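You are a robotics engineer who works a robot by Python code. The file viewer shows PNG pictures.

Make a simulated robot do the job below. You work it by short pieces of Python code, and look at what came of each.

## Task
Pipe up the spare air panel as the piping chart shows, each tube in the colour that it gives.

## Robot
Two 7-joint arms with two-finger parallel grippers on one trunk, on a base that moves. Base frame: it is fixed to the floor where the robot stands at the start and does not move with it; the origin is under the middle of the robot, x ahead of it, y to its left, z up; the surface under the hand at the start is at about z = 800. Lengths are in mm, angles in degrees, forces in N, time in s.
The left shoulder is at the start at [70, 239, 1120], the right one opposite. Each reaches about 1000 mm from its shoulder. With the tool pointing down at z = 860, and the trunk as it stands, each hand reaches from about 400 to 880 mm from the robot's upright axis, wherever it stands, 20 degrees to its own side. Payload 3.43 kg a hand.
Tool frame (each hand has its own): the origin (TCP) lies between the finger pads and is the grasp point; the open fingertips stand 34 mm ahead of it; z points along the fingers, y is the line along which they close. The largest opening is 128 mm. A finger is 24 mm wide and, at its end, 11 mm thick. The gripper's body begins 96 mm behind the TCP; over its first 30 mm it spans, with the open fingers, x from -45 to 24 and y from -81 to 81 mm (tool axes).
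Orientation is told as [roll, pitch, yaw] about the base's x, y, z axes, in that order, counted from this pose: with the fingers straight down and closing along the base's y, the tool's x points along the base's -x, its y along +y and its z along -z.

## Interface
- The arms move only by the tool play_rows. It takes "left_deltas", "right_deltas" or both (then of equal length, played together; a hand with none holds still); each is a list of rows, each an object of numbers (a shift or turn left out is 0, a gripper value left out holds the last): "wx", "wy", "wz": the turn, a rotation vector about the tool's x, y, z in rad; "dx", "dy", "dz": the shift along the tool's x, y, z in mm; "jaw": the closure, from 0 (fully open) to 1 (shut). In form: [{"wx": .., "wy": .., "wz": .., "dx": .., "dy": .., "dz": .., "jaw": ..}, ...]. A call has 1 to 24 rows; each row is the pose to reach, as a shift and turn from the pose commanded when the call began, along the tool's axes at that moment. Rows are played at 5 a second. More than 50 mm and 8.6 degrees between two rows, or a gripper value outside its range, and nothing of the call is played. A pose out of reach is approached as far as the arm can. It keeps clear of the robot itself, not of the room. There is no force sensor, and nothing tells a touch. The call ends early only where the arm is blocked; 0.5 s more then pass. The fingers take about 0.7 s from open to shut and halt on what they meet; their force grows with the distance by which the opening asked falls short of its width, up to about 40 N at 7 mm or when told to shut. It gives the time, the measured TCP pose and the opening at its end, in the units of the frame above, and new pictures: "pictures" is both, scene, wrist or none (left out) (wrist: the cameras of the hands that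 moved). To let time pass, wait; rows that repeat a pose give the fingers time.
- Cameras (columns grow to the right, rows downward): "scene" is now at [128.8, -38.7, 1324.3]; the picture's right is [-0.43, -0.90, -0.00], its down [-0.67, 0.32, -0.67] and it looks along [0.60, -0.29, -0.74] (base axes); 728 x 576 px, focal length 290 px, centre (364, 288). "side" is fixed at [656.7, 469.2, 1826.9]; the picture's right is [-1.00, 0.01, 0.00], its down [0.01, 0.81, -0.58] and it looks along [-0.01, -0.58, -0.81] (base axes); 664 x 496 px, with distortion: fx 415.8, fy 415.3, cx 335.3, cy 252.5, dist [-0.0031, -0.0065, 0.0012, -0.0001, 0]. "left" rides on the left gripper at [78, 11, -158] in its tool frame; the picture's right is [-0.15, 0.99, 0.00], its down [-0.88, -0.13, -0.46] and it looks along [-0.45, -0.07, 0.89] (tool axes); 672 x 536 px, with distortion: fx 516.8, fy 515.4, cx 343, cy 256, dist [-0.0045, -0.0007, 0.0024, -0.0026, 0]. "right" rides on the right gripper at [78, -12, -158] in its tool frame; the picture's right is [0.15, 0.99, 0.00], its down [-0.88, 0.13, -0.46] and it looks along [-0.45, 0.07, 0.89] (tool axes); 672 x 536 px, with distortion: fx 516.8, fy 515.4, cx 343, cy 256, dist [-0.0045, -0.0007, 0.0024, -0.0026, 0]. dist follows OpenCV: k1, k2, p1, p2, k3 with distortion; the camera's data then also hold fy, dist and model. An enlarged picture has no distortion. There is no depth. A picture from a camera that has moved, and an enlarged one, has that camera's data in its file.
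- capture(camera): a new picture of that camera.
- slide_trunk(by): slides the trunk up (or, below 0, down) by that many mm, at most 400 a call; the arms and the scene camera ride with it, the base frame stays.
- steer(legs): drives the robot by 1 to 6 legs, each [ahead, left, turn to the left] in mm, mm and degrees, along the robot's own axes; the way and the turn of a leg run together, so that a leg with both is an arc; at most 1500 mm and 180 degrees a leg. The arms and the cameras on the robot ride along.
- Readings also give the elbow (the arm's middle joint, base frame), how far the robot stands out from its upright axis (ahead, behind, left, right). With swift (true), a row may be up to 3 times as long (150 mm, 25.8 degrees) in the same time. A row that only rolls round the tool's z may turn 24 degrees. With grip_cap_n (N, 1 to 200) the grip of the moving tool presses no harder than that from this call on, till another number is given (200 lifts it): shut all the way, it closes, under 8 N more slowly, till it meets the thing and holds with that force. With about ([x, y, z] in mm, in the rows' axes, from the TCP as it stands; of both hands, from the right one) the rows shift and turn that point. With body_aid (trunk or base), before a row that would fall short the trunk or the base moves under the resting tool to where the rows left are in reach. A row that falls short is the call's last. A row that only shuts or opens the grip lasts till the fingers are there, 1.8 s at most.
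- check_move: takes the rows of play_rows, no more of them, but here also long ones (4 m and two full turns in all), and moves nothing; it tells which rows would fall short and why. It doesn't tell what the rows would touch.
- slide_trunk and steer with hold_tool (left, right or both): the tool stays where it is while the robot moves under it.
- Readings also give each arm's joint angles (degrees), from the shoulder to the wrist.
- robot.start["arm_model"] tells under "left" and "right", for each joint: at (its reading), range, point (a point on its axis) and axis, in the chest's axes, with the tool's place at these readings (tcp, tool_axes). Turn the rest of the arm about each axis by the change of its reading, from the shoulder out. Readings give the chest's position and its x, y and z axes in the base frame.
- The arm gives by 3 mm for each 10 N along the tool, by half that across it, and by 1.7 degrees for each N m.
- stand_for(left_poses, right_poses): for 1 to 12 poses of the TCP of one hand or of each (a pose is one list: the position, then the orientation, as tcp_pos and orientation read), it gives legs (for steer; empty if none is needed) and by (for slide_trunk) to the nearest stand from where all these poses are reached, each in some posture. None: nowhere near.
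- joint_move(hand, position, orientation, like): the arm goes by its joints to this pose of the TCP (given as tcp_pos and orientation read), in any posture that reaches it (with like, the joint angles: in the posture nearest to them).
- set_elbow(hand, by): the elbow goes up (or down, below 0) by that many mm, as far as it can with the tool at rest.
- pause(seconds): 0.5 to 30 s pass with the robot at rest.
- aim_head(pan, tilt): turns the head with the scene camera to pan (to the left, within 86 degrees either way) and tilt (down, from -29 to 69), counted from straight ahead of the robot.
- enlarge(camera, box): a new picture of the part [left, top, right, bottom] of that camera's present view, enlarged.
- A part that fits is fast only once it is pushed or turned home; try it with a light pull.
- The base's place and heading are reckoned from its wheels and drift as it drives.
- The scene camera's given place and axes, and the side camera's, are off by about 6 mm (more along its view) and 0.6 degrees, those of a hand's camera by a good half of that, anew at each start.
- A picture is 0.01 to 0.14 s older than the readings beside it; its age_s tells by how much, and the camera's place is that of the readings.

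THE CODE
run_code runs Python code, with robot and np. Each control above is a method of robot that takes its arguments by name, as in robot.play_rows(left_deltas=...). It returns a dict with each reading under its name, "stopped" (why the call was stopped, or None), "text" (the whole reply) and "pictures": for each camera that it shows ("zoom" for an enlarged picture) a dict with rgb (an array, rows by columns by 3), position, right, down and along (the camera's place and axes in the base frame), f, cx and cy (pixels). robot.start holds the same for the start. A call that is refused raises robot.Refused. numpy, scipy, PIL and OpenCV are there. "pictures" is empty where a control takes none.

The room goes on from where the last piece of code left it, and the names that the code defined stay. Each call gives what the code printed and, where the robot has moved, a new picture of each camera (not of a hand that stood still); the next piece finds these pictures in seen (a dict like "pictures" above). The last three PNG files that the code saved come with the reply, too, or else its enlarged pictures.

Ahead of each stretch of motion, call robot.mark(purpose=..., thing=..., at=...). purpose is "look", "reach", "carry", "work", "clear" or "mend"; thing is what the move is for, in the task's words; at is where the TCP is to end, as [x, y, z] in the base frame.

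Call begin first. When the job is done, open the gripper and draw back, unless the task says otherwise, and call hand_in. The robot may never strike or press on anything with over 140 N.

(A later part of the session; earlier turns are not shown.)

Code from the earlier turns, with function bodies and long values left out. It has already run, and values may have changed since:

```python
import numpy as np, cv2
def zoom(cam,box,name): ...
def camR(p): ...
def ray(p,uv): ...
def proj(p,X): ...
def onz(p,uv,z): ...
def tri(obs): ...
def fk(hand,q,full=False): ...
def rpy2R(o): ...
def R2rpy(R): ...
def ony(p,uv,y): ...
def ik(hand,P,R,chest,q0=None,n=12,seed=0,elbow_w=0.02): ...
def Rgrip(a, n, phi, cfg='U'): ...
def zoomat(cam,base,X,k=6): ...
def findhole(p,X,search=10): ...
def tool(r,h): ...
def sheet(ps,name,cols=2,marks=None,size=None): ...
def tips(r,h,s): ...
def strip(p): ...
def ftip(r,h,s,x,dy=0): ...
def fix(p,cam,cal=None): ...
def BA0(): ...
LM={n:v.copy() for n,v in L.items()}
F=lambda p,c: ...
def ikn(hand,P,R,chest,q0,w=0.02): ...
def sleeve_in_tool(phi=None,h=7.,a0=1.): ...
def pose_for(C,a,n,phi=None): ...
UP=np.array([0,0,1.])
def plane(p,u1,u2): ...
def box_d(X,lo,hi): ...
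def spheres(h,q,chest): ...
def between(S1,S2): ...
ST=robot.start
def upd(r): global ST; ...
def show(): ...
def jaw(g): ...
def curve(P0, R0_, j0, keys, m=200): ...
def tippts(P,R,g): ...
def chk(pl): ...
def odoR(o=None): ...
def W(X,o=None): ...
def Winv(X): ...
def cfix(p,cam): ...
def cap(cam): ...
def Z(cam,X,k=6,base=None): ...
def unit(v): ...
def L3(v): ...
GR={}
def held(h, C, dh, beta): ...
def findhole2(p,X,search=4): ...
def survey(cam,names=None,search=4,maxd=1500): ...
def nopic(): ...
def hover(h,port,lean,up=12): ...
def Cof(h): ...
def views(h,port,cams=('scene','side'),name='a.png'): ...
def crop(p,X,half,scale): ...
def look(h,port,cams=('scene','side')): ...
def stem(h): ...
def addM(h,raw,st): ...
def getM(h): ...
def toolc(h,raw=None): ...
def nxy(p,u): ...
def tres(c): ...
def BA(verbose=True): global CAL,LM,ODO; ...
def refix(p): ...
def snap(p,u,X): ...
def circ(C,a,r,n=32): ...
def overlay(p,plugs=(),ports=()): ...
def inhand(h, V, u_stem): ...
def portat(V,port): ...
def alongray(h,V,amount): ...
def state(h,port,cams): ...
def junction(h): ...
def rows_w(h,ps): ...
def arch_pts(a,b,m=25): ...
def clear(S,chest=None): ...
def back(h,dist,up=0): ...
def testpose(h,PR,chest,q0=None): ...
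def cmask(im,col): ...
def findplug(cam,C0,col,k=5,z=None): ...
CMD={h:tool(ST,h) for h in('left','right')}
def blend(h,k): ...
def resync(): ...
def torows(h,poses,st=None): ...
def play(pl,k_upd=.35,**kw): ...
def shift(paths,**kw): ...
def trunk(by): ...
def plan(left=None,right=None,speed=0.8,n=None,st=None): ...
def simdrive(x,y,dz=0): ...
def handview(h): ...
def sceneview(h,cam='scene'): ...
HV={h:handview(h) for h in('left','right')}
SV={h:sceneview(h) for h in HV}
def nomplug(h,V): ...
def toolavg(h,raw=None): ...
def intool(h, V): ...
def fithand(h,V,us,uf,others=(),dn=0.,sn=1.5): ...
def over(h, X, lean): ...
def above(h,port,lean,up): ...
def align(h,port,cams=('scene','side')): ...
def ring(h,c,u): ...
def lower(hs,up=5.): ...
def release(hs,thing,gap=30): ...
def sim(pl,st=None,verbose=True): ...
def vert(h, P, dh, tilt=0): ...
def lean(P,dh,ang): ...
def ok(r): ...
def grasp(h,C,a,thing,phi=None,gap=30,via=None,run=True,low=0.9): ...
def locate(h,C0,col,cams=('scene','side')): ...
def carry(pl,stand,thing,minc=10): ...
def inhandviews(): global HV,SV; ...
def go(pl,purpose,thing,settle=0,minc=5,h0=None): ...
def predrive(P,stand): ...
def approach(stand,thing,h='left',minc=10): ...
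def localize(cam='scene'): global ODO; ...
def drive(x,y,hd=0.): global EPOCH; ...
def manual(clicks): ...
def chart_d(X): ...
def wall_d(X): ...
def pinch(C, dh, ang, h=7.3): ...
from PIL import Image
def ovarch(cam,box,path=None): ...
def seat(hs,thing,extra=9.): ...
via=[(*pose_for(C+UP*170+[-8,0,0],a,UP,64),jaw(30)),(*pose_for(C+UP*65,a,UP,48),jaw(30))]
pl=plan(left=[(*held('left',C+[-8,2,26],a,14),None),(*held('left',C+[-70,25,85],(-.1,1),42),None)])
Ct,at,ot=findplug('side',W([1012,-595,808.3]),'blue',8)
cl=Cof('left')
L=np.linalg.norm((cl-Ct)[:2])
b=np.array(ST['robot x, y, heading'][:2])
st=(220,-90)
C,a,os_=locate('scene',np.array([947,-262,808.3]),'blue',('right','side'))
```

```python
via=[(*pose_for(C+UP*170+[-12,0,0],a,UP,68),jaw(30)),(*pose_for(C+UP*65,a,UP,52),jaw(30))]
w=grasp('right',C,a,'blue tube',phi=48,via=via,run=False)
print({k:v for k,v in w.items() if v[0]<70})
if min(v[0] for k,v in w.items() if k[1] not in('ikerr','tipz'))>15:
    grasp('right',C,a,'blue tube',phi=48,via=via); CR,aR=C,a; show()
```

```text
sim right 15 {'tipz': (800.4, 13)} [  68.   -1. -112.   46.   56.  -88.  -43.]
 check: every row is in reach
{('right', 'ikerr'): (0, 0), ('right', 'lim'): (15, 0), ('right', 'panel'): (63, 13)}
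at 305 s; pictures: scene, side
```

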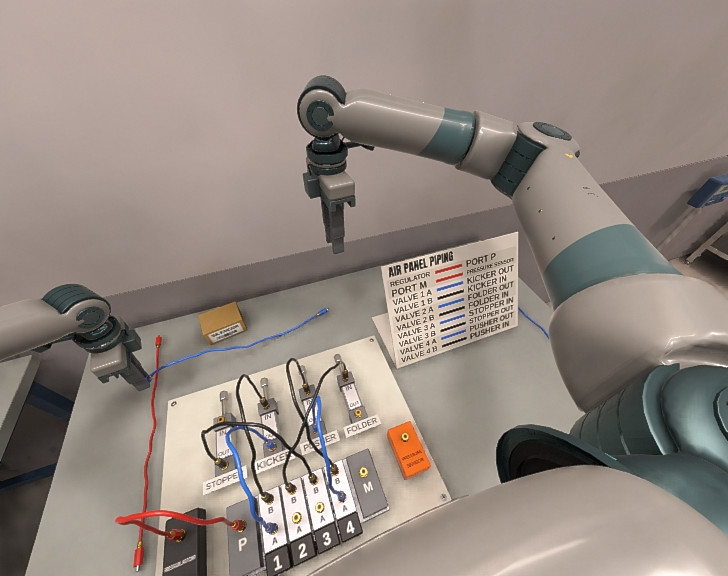

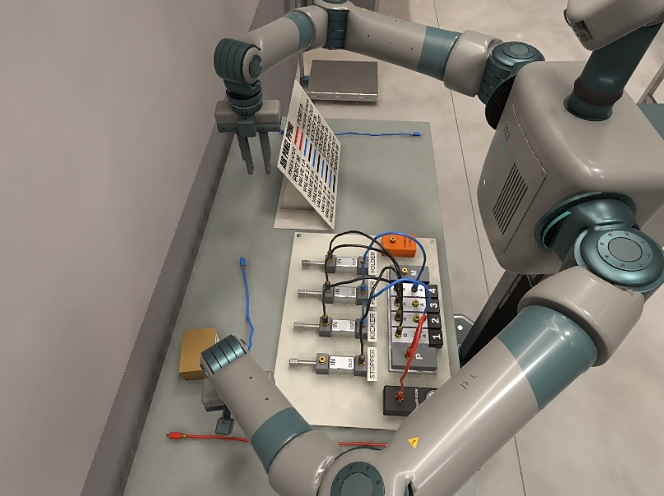

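```python
grasp('right',C,a,'blue tube',phi=48,via=via); CR,aR=C,a; show()
for bx,by in[(-100,60),(-80,60),(-80,100),(-60,100),(-100,110)]:
    ch=[bx+3,by,1348]; print(bx,by)
    for up,dx,be in ((0,0,90),(130,-20,80),(280,0,68)):
        testpose('left',held('left',W(LM['STOPPER_IN'])+UP*(16+up),(-.25,1),90),ch,[70,20,-70,50,90,-80,-70])
        testpose('right',held('right',W(LM['3A'])+[dx,0,16+up],(-1,0),be),ch,[90,20,-110,120,30,-90,100])
```

```text
sim right 15 {'tipz': (800.4, 13)} [  68.   -1. -112.   46.   56.  -88.  -43.]
 check: every row is in reach
  right err [ 0.21 -1.26  0.4 ] 0.23 gap 29.3
  gap 13.1
  in tool: along -1.59 normal 0.76 side 0.37
left [837.3 228.5 924.5] [  0.   6. -84.] gap 12.9 q [  82.   41. -108.   91.   79.  -72.  -31.] elb [ 616.  422. 1295.]
right [ 925.5 -229.7  833.9] [ -0.2  42.  103.3] gap 13.1 q [  67.    2. -108.   48.   52.  -90.  -43.] elb [ 682. -290. 1178.]
base [215.3, -76.9, 0.5] chest [222.9, -75.8, 1357.0] t 309.7
-100 60
left [ -97.   60. 1348.] err 0.0 [ 57.  14. -58.  46.  89. -59. -63.] elb [ 333.  381. 1134.] {'REG': 66, '3B': 32}
right [ -97.   60. 1348.] err 0.0 [  56.   35. -107.  126.   -2.  -90.  104.] elb [ 271. -395. 1134.] {'4A': 59}
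left [ -97.   60. 1348.] err 0.0 [ 65.  21. -61.  62.  90. -64. -48.] elb [ 349.  427. 1191.] {}
right [ -97.   60. 1348.] err 0.0 [  77.   35. -104.  140.   30.  -97.  108.] elb [ 329. -394. 1260.] {}
left [ -97.   60. 1348.] err 0.0 [ 77.  23. -63.  67.  95. -72. -38.] elb [ 369.  442. 1275.] {}
right [ -97.   60. 1348.] err 0.0 [ 106.   36. -100.  134.   73.  -84.  100.] elb [ 322. -402. 1446.] {}
-80 60
left [ -77.   60. 1348.] err 0.0 [ 55.  17. -58.  55.  86. -59. -58.] elb [ 340.  402. 1121.] {'REG': 66, '3B': 32}
right [ -77.   60. 1348.] err 0.0 [  53.   35. -106.  128.   -4.  -93.  103.] elb [ 281. -396. 1122.] {'chest': 58, '4A': 59}
left [ -77.   60. 1348.] err 0.0 [ 64.  23. -62.  68.  89. -63. -44.] elb [ 361.  445. 1185.] {}
right [ -77.   60. 1348.] err 1.4 [  78.   33. -107.  143.   30.  -99.  112.] elb [ 355. -386. 1263.] {'chest': 57}
left [ -77.   60. 1348.] err 0.0 [ 77.  25. -64.  73.  95. -71. -34.] elb [ 382.  459. 1271.] {}
right [ -77.   60. 1348.] err 0.0 [ 107.   36. -100.  137.   73.  -85.  103.] elb [ 342. -401. 1450.] {}
-80 100
left [ -77.  100. 1348.] err 0.0 [ 56.  14. -60.  53.  85. -57. -56.] elb [ 348.  417. 1124.] {'REG': 66, '3B': 32}
right [ -77.  100. 1348.] err 0.0 [  48.   42. -100.  129.   -6.  -88.   98.] elb [ 239. -400. 1118.] {'chest': 59, '4A': 59}
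left [ -77.  100. 1348.] err 0.0 [ 65.  20. -64.  67.  88. -62. -41.] elb [ 370.  459. 1186.] {}
right [ -77.  100. 1348.] err 12.3 [  72.   41. -101.  143.   28.  -96.  102.] elb [ 314. -397. 1241.] {'chest': 66}
left [ -77.  100. 1348.] err 0.0 [ 77.  21. -64.  72.  93. -70. -32.] elb [ 392.  471. 1270.] {}
right [ -77.  100. 1348.] err 0.0 [ 107.   42. -101.  139.   73.  -84.   98.] elb [ 314. -403. 1444.] {}
-60 100
left [ -57.  100. 1348.] err 0.0 [ 54.  17. -61.  60.  84. -56. -51.] elb [ 358.  437. 1115.] {'REG': 66, '3B': 32}
right [ -57.  100. 1348.] err 0.0 [ 39.  43. -91. 132. -10. -89.  91.] elb [ 221. -404. 1087.] {'chest': 41, '4A': 59}
left [ -57.  100. 1348.] err 0.0 [ 64.  22. -65.  73.  86. -61. -37.] elb [ 383.  475. 1182.] {}
right [ -57.  100. 1348.] err 28.4 [  81.   38. -112.  143.   30.  -93.  111.] elb [ 359. -377. 1282.] {'chest': 61}
left [ -57.  100. 1348.] err 0.0 [ 76.  23. -64.  78.  91. -69. -28.] elb [ 406.  485. 1265.] {}
right [ -57.  100. 1348.] err 0.0 [ 108.   42. -102.  142.   73.  -84.  101.] elb [ 333. -401. 1450.] {}
-100 110
left [ -97.  110. 1348.] err 0.0 [ 58.  10. -60.  44.  87. -57. -61.] elb [ 341.  397. 1136.] {'REG': 66, '3B': 32}
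right [ -97.  110. 1348.] err 0.0 [  50.   43. -100.  127.   -5.  -84.   98.] elb [ 223. -397. 1130.] {'4A': 59}
left [ -97.  110. 1348.] err 0.0 [ 66.  16. -63.  60.  89. -62. -45.] elb [ 359.  444. 1193.] {}
right [ -97.  110. 1348.] err 0.0 [ 71.  44. -98. 143.  28. -94.  99.] elb [ 280. -404. 1241.] {}
left [ -97.  110. 1348.] err 0.0 [ 78.  18. -65.  65.  94. -69. -35.] elb [ 380.  459. 1280.] {}
right [ -97.  110. 1348.] err 0.0 [ 106.   44. -100.  136.   73.  -83.   93.] elb [ 288. -402. 1434.] {}
at 310 s; pictures: scene, right, side
```

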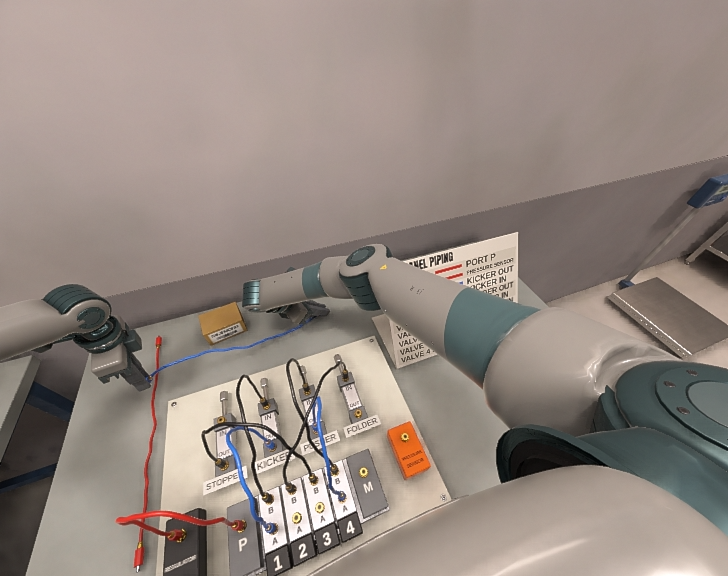

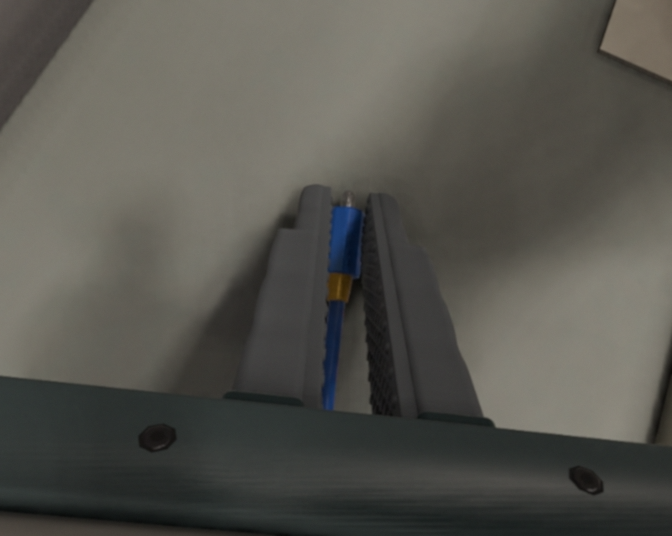

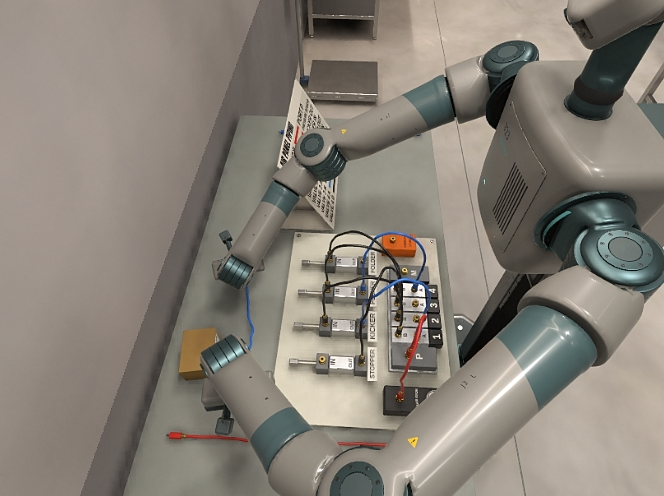

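```python
WS=(-108,40)
PL=predrive(W([620,130,1160]),WS); PR=predrive(W([445,-64,1160]),WS); print(PL,PR)
cl=Cof('left')
Lk=[(*held('left',cl+[3,-14,15],(-.1,1),45),None),(*held('left',cl+[20,-70,90],(-.1,1),60),None),(*held('left',[900,90,1090],(-.1,1),78),None),(*held('left',PL,(-.15,1),90),None)]
Rk=[(*held('right',CR+[-2,6,28],aR,14),None),(*held('right',CR+[-22,25,130],(0,-1),44),None),(*held('right',[850,-195,1085],(-.7,-1),64),None),(*held('right',PR,(-1,-.25),72),None)]
pl=plan(left=Lk,right=Rk); w=sim(pl); r=chk(pl)
print([int(np.linalg.norm(l[0]-r_[0])) for l,r_ in zip(pl['left'],pl['right'])])
```

```text
[ 947.94    8.82 1160.  ] [ 772.95 -185.18 1160.  ]
 sim left 22 {} [ 83.  36. -78.  80. 110. -65. -44.]
 sim right 22 {'tipz': (805.0, 0)} [ 82.  38. -75. 135.  63. -97.  78.]
 check: every row is in reach
[471, 466, 459, 450, 439, 426, 414, 401, 389, 376, 363, 351, 340, 330, 320, 312, 304, 299, 295, 293, 293, 294]
at 310 s; pictures: scene, side
```

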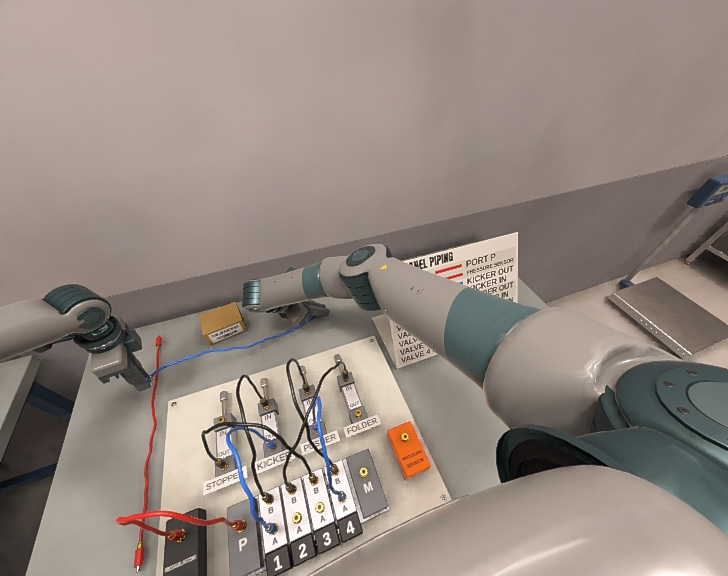

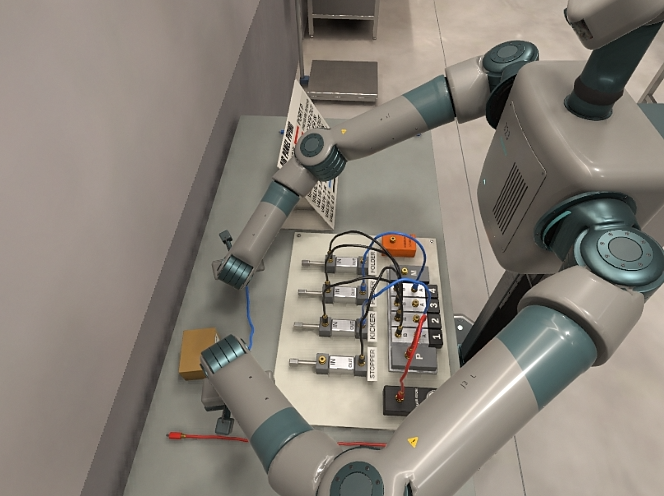

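```python
carry(pl,WS,'blue tube to valve 3 A and STOPPER IN'); show()
def inhand2():
    global HV,XV,SV
    HV={h:handview(h) for h in('left','right')}; SV={h:sceneview(h) for h in HV}; XV={}
    for h,o in(('left','right'),('right','left')):
        c=Cof(h); b=cfix(cap(o),o); u=proj(b,c); ok_=30<u[0]<640 and 30<u[1]<500 and (c-b['position'])@b['along']>0
        XV[h]=crop(Z(o,c),c,260,1) if ok_ else crop(Z('side',c),c,65,4)
    sheet([HV['left'],overlay(SV['left'],[nomplug('left',HV['left'])]),overlay(XV['left'],[nomplug('left',HV['left'])]),HV['right'],overlay(SV['right'],[nomplug('right',HV['right'])]),overlay(XV['right'],[nomplug('right',HV['right'])])],'a.png',3)
inhand2()
```

```text
sim left 22 {} [ 83.  36. -78.  80. 110. -65. -44.]
 sim right 22 {'tipz': (805.0, 0)} [ 82.  38. -75. 135.  63. -97.  78.]
 check: every row is in reach
  left err [ 0.12 -1.92  2.76] 0.32 gap 13.8
  right err [ 0.17 -0.87 -1.23] 0.17 gap 13.1
 drive {('right', '4B'): 57, ('right', '4A'): 47}
 base [-114.1, 38.5, -0.2]
 odo [-0.99 -0.83  0.05] n 6 res max 0.2
left [ 617.3  137.2 1179.3] [ -0.1 -41.8 -82.1] gap 13.8 q [ 86.  36. -82.  79. 114. -63. -45.] elb [ 323.  500. 1334.]
right [ 423.1  -83.6 1180.8] [  0.1 -29.9  13.4] gap 13.1 q [  80.   37.  -71.  136.   63. -100.   77.] elb [ 312. -436. 1300.]
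base [-114.1, 38.5, -0.2] chest [-106.9, 38.3, 1352.8] t 318.3
at 319 s; pictures: scene, right, left, side, a.png
```

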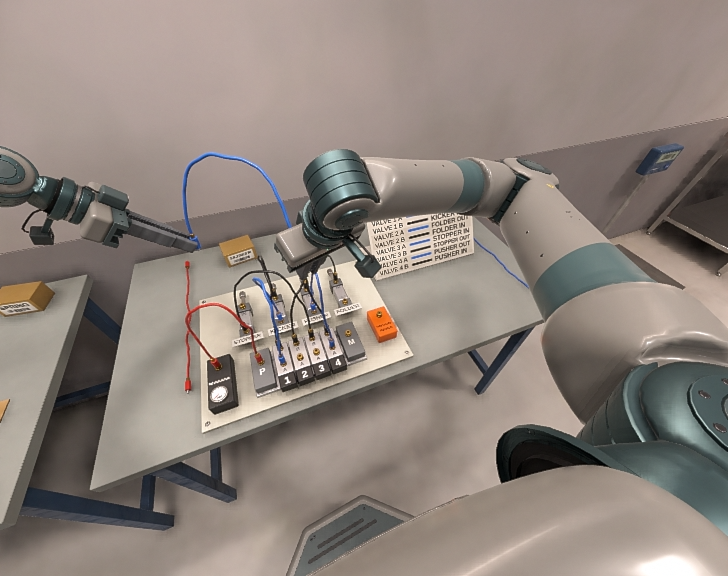

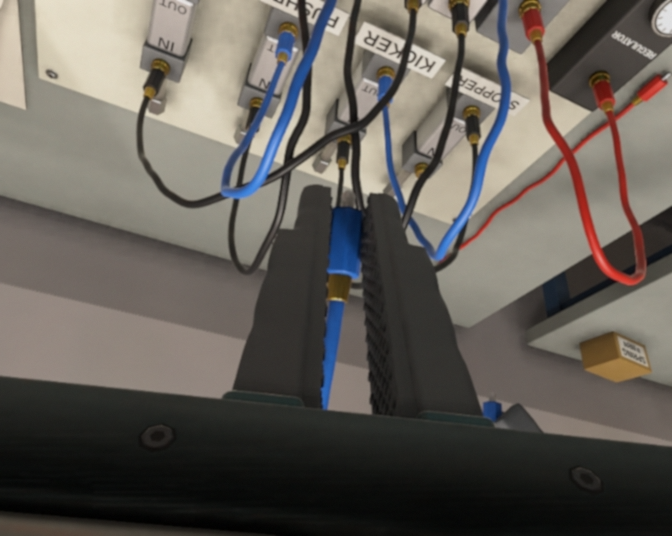

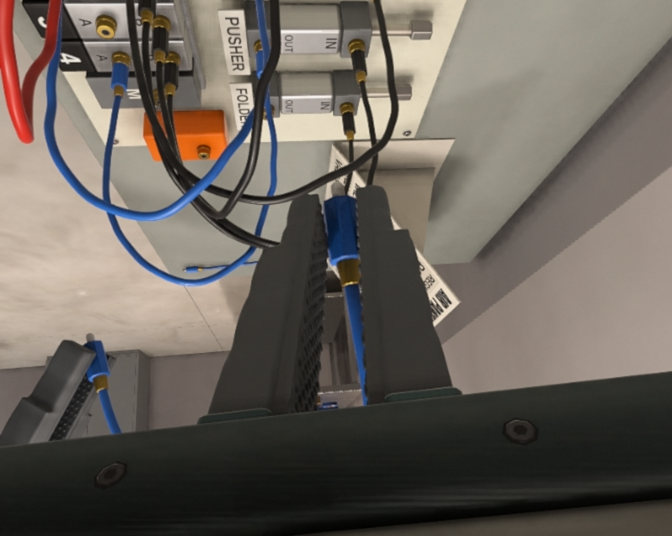

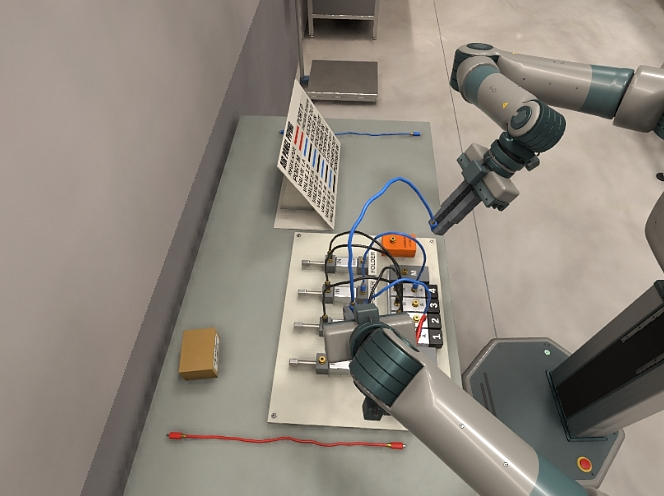

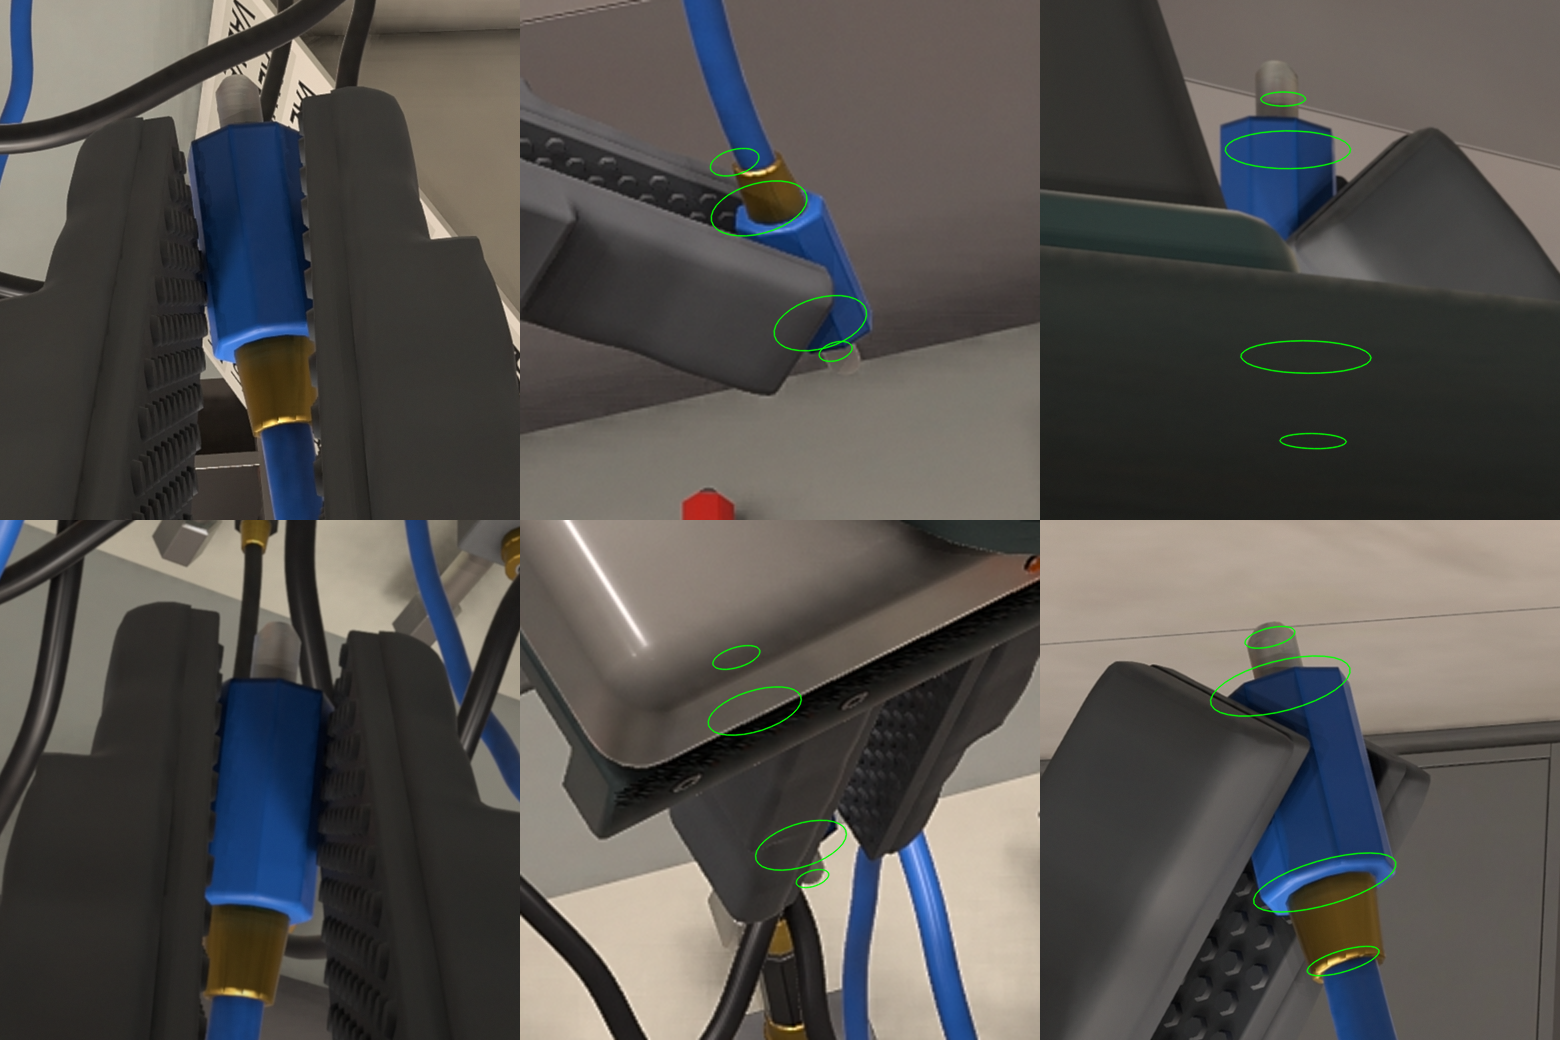

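```python
fithand('left',HV['left'],(237,95),(283,428),[(SV['left'],(321,357),(237,166)),(XV['left'],(237,82),None)],dn=-.5,sn=2)
fithand('right',HV['right'],(277,123),(239,478),[(SV['right'],(291,349),None),(XV['right'],(230,121),(309,448))],dn=.7,sn=1.2)
lL,lR=(-.15,1),(-1,.08)
X=W(LM['3A'])
Rk=[(*held('right',X+[-22,0,225],(-1,-.1),75),None),(*held('right',X+[-22,2,135],lR,80),None),(*over('right',X+[-5,0,48],lR),None),(*above('right','3A',lR,12),None)]
Lk=[(*over('left',W(LM['STOPPER_IN'])+[-15,25,235],lL),None),(*over('left',W(LM['STOPPER_IN'])+[0,12,135],lL),None),(*above('left','STOPPER_IN',lL,48),None),(*above('left','STOPPER_IN',lL,12),None)]
pl=plan(left=Lk,right=Rk,speed=.55); w=sim(pl); r=chk(pl)
pth=[P+R@GR[h]['stem'] for h in pl for P,R,J in pl[h]]
Image.fromarray(ovarch('scene',[210,240,360,400],pth)).save('b.png')
```

```text
left along,side,normal [ 2.45 -0.15 -1.14] yaw,pitch [-1.23  3.2 ] pose off [ 0.43 -0.79 -0.11] res 2.1
right along,side,normal [-2.85  0.24  0.16] yaw,pitch [-0.33  0.75] pose off [ 0.24  0.01 -1.31] res 1.7
 sim left 14 {'tip_panel': (18.0, 13)} [ 63.  17. -73.  40. 112. -58. -79.]
 sim right 14 {'lim': (3.0, 2), 'tip_panel': (11.0, 13), 'f_4A': (16.0, 12)} [  56.   29. -106.  124.    1.  -97.  107.]
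 check: every row is in reach
at 319 s; pictures: scene, side, b.png
```

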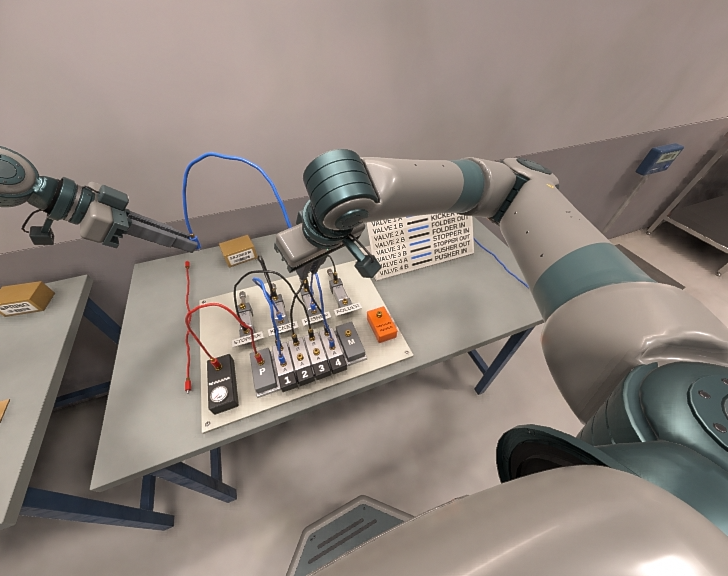

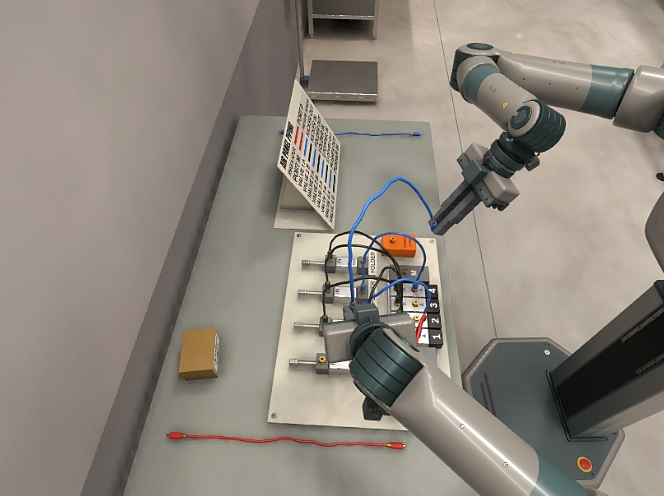

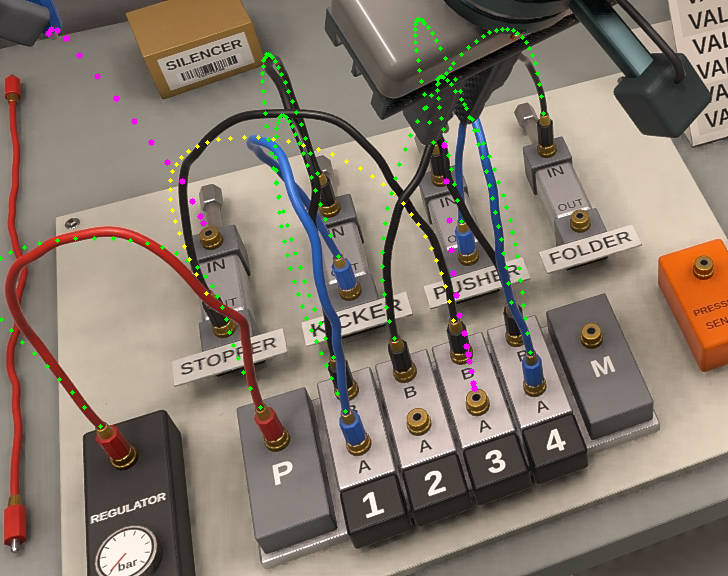

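```python
Rk=[(*held('right',X+[-14,6,225],(-1,-.1),71),None),(*held('right',X+[-14,8,135],lR,77),None),(*over('right',X+[-4,2,48],lR),None),(*above('right','3A',lR,12),None)]
pl=plan(left=Lk,right=Rk,speed=.55); w=sim(pl); assert w[('right','lim')][0]>=4
go(pl,'carry','blue tube to valve 3 A and STOPPER IN',settle=1)
sheet(align('left','STOPPER_IN')+align('right','3A'),'a.png',3); show()
```

```text
sim left 14 {'tip_panel': (18.0, 13)} [ 63.  17. -73.  40. 112. -58. -79.]
 sim right 14 {'tip_panel': (11.0, 13), 'f_4A': (16.0, 12)} [  57.   29. -107.  124.    1.  -97.  108.]
 sim left 15 {'tip_panel': (18.0, 13)} [ 63.  17. -73.  40. 112. -58. -79.]
 sim right 15 {'tip_panel': (11.0, 13), 'f_4A': (16.0, 12)} [  56.   29. -106.  124.    1.  -97.  107.]
 check: every row is in reach
  left err [-0.55 -4.76  0.96] 0.33 gap 13.8
  right err [ 1.04  0.6  -0.47] 0.14 gap 13.1
left port-stem [  0.04   3.64 -12.68] tilt [-0.1  -0.14] seen-vs-reading [ 0.46  0.38 -0.61] port-cmd [  0.25   1.73 -12.37]
    scene ring at [175.  89.]
    side ring at [199.  95.]
right port-stem [-0.77 -1.9  -9.77] tilt [-0.04  0.11] seen-vs-reading [-0.53  0.65 -1.23] port-cmd [ -0.36  -0.23 -11.83]
    scene ring at [169. 117.]
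    side ring at [228. 129.]
left [678.1 110.4 915.9] [  1.6 -45.4 -82.8] gap 13.8 q [ 64.  17. -76.  41. 115. -57. -79.] elb [ 337.  373. 1180.]
right [410.9 -62.  906.7] [  0.7 -48.7  -5.1] gap 13.1 q [  55.   28. -104.  124.    0.  -98.  106.] elb [ 274. -379. 1122.]
base [-114.1, 38.5, -0.2] chest [-107.8, 37.3, 1354.5] t 322.5
at 322 s; pictures: scene, right, left, side, a.png
```

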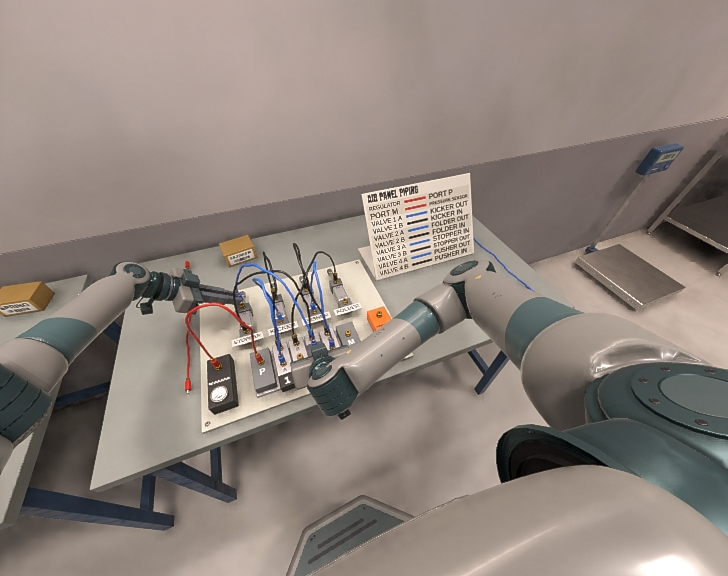

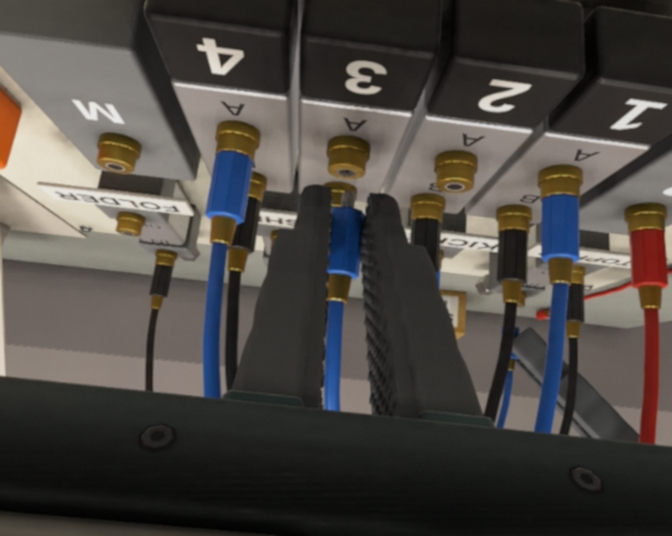

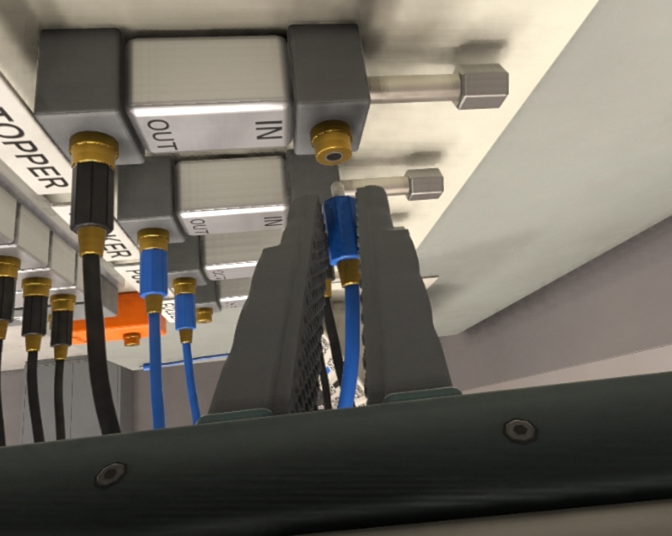

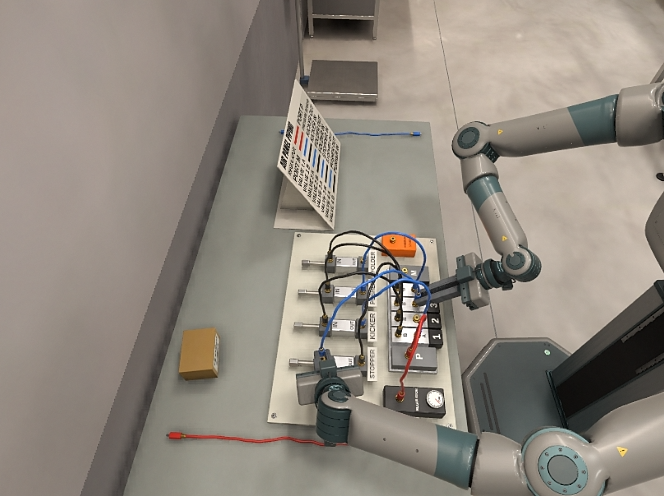

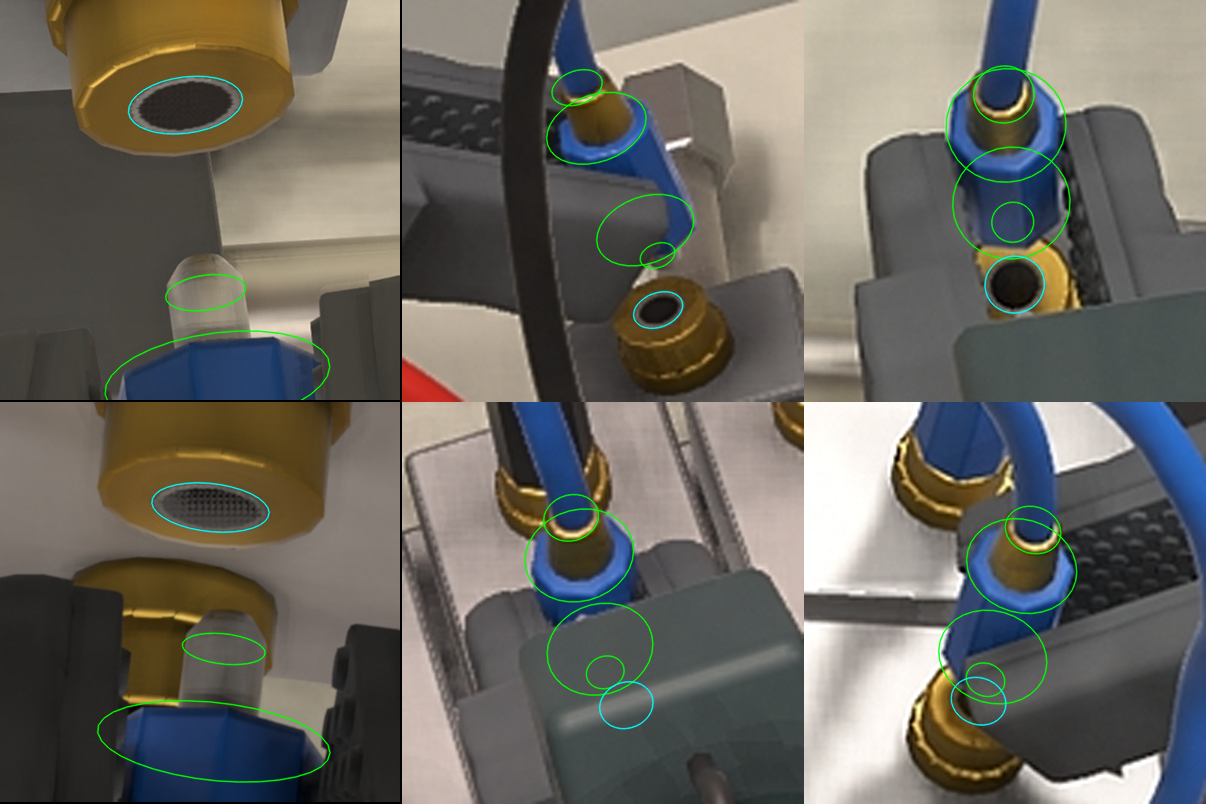

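```python
ring('left','scene',(183,85)); ring('right','side',(229,130))
lower(['left','right'],up=5.5)
sheet(align('left','STOPPER_IN')+align('right','3A'),'a.png',3)
```

```text
left along ray 1.17 res [-0.01  0.61] port-stem [ -0.05   4.69 -12.18]
right along ray -0.09 res [-0.04 -0.18] port-stem [-0.68 -1.9  -9.8 ]
 lower left [ 0.07  3.58 -6.6 ]
 lower right [-0.49 -1.07 -5.33]
left port-stem [ 0.08 -0.17 -5.88] tilt [-0.08 -0.13] seen-vs-reading [-0.43  0.22 -0.5 ] port-cmd [ 0.12 -1.11 -5.42]
    scene ring at [165. 124.]
    side ring at [201. 144.]
right port-stem [ 1.51  0.55 -5.21] tilt [-0.03  0.13] seen-vs-reading [-0.49  1.13 -1.23] port-cmd [ 0.19  0.83 -6.53]
    scene ring at [194. 137.]
    side ring at [237. 130.]
at 324 s; pictures: scene, right, left, side, a.png
```

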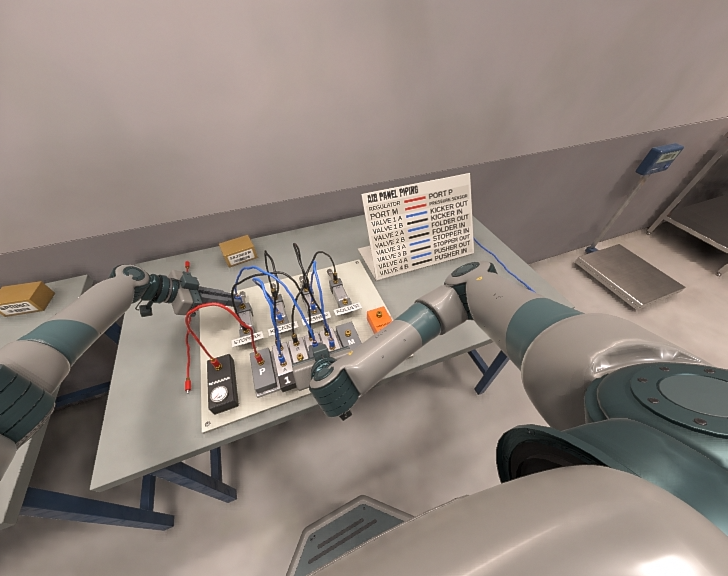

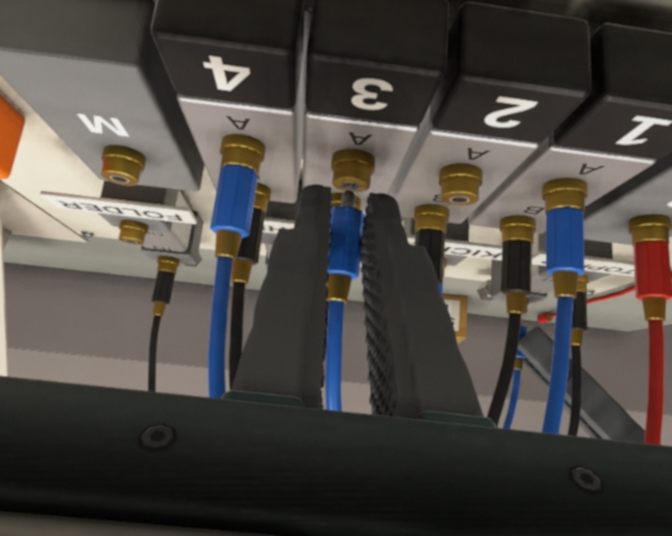

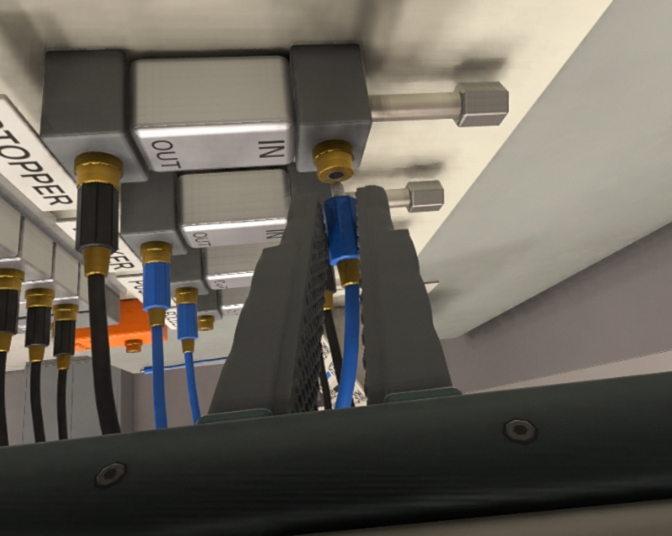

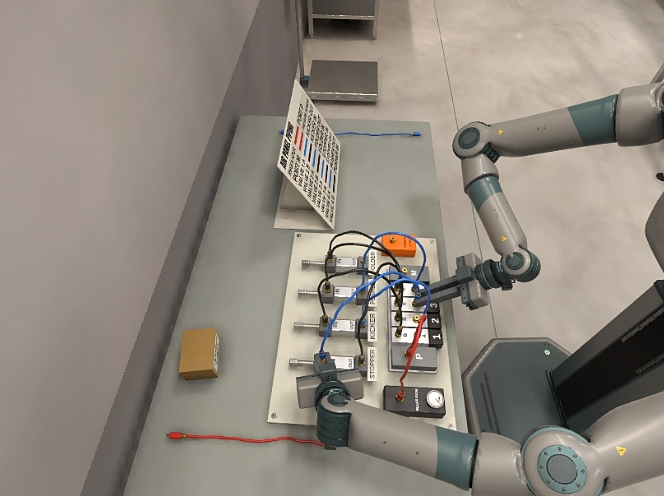

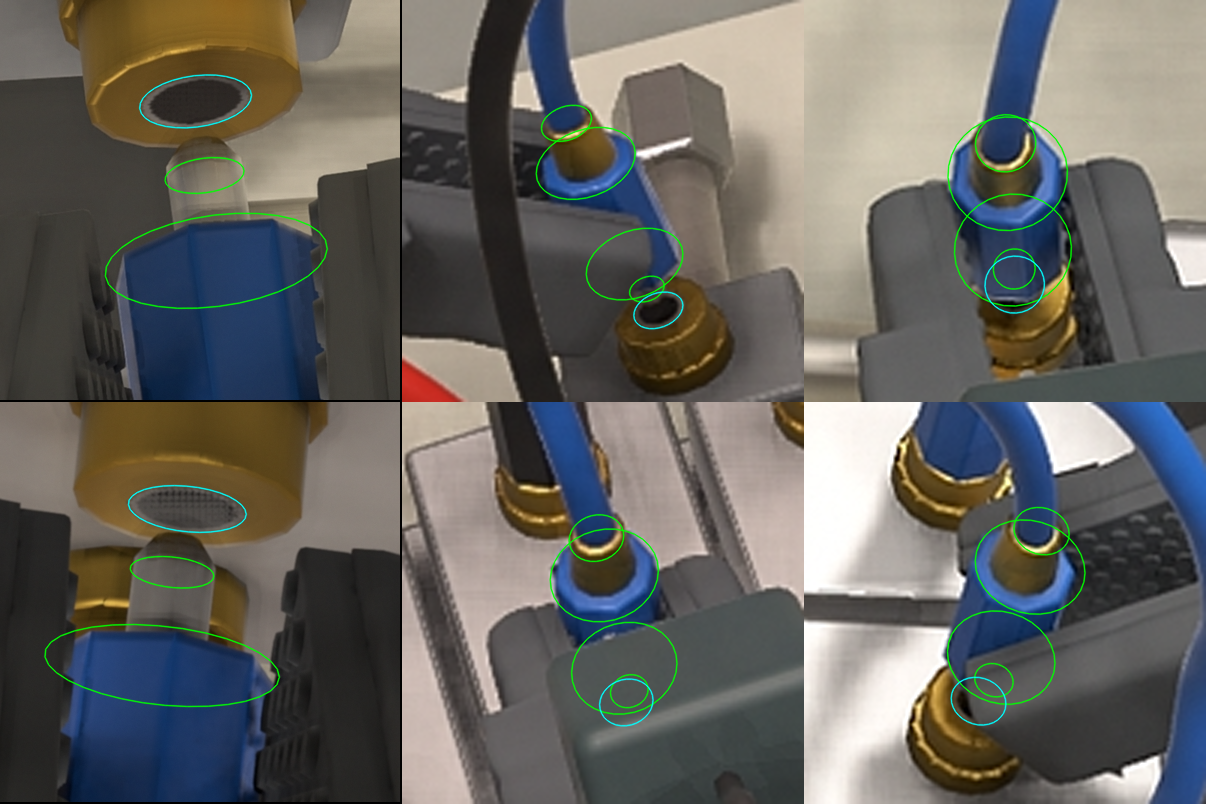

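```python
ring('left','scene',(168,124)); ring('right','side',(233,133))
sheet(seat(['left','right'],'blue tube into valve 3 A and STOPPER IN'),'a.png',2)
```

```text
left along ray 0.49 res [-0.01  0.04] port-stem [ 0.05  0.27 -5.67]
right along ray 0.55 res [-0.04 -0.34] port-stem [ 1.    0.56 -5.02]
 seat left [ 0.06 -0.16 -0.  ] -12.2
 seat right [ 0.53  0.67 -0.  ] -12.3
left measured-cmd [-0.19 -1.21  1.54] 13.7
right measured-cmd [-2.17 -0.42  1.18] 13.5
at 326 s; pictures: scene, right, left, side, a.png
```

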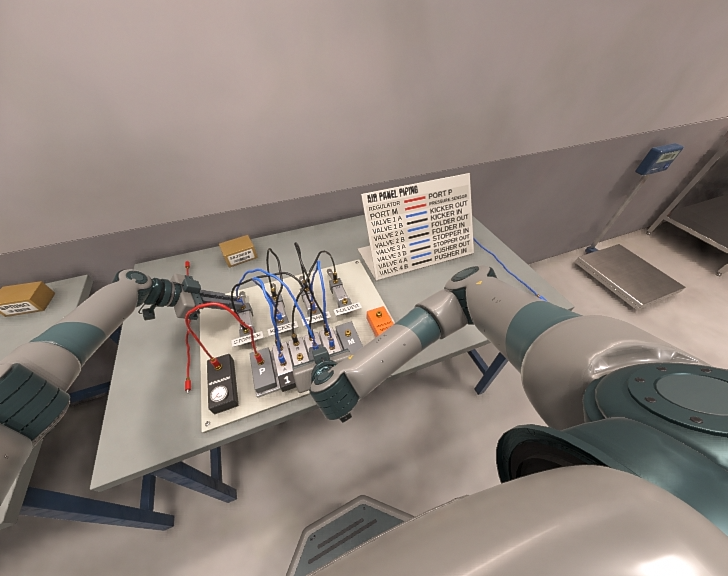

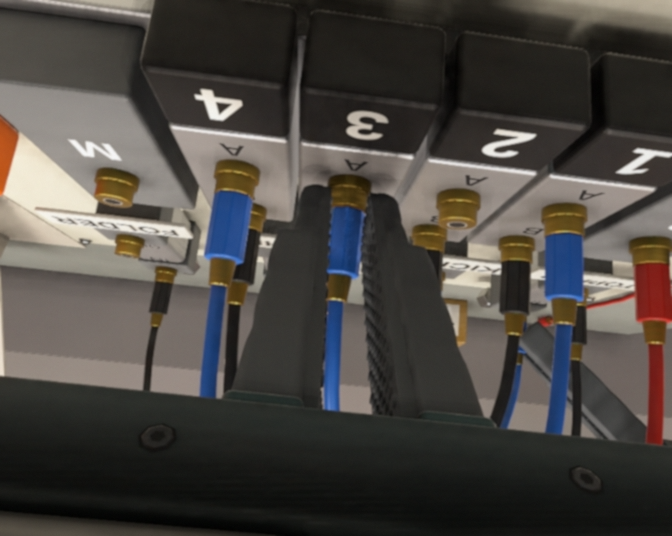

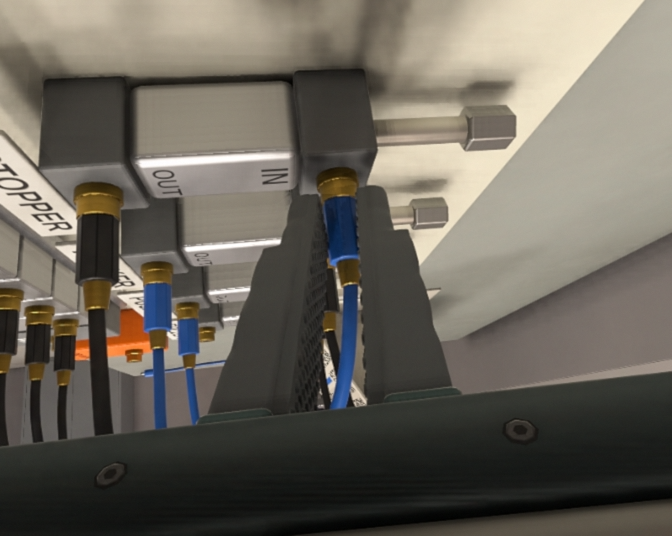

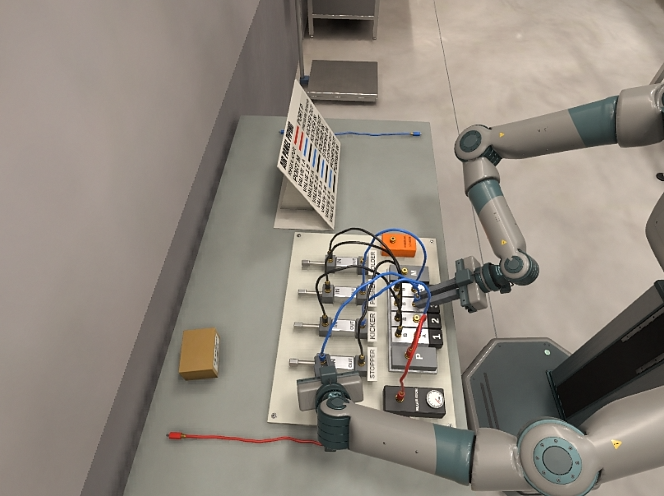

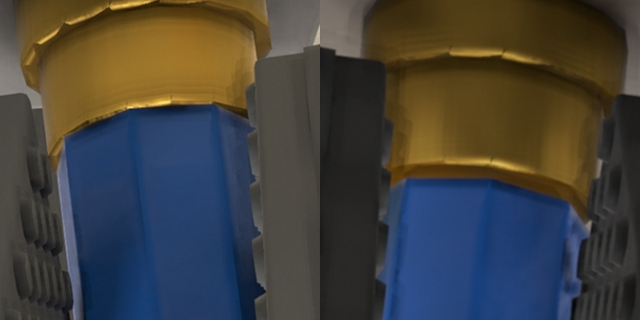

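```python
vs=[crop(Z('right',W(LM[n]),6),W(LM[n]),170,1.5) if False else crop(Z('right',W(LM[n]),6),W(LM[n]),200,1) for n in('4A','3A','1A')]
vs+=[crop(Z(c,W(LM['3A'])+UP*10,6),W(LM['3A'])+UP*10,67,3) for c in('side','scene')]+[crop(Z('left',W(LM['3A']),6),W(LM['3A']),100,2)]
sheet(vs,'a.png',3)
```

```text
at 326 s; pictures: a.png
```

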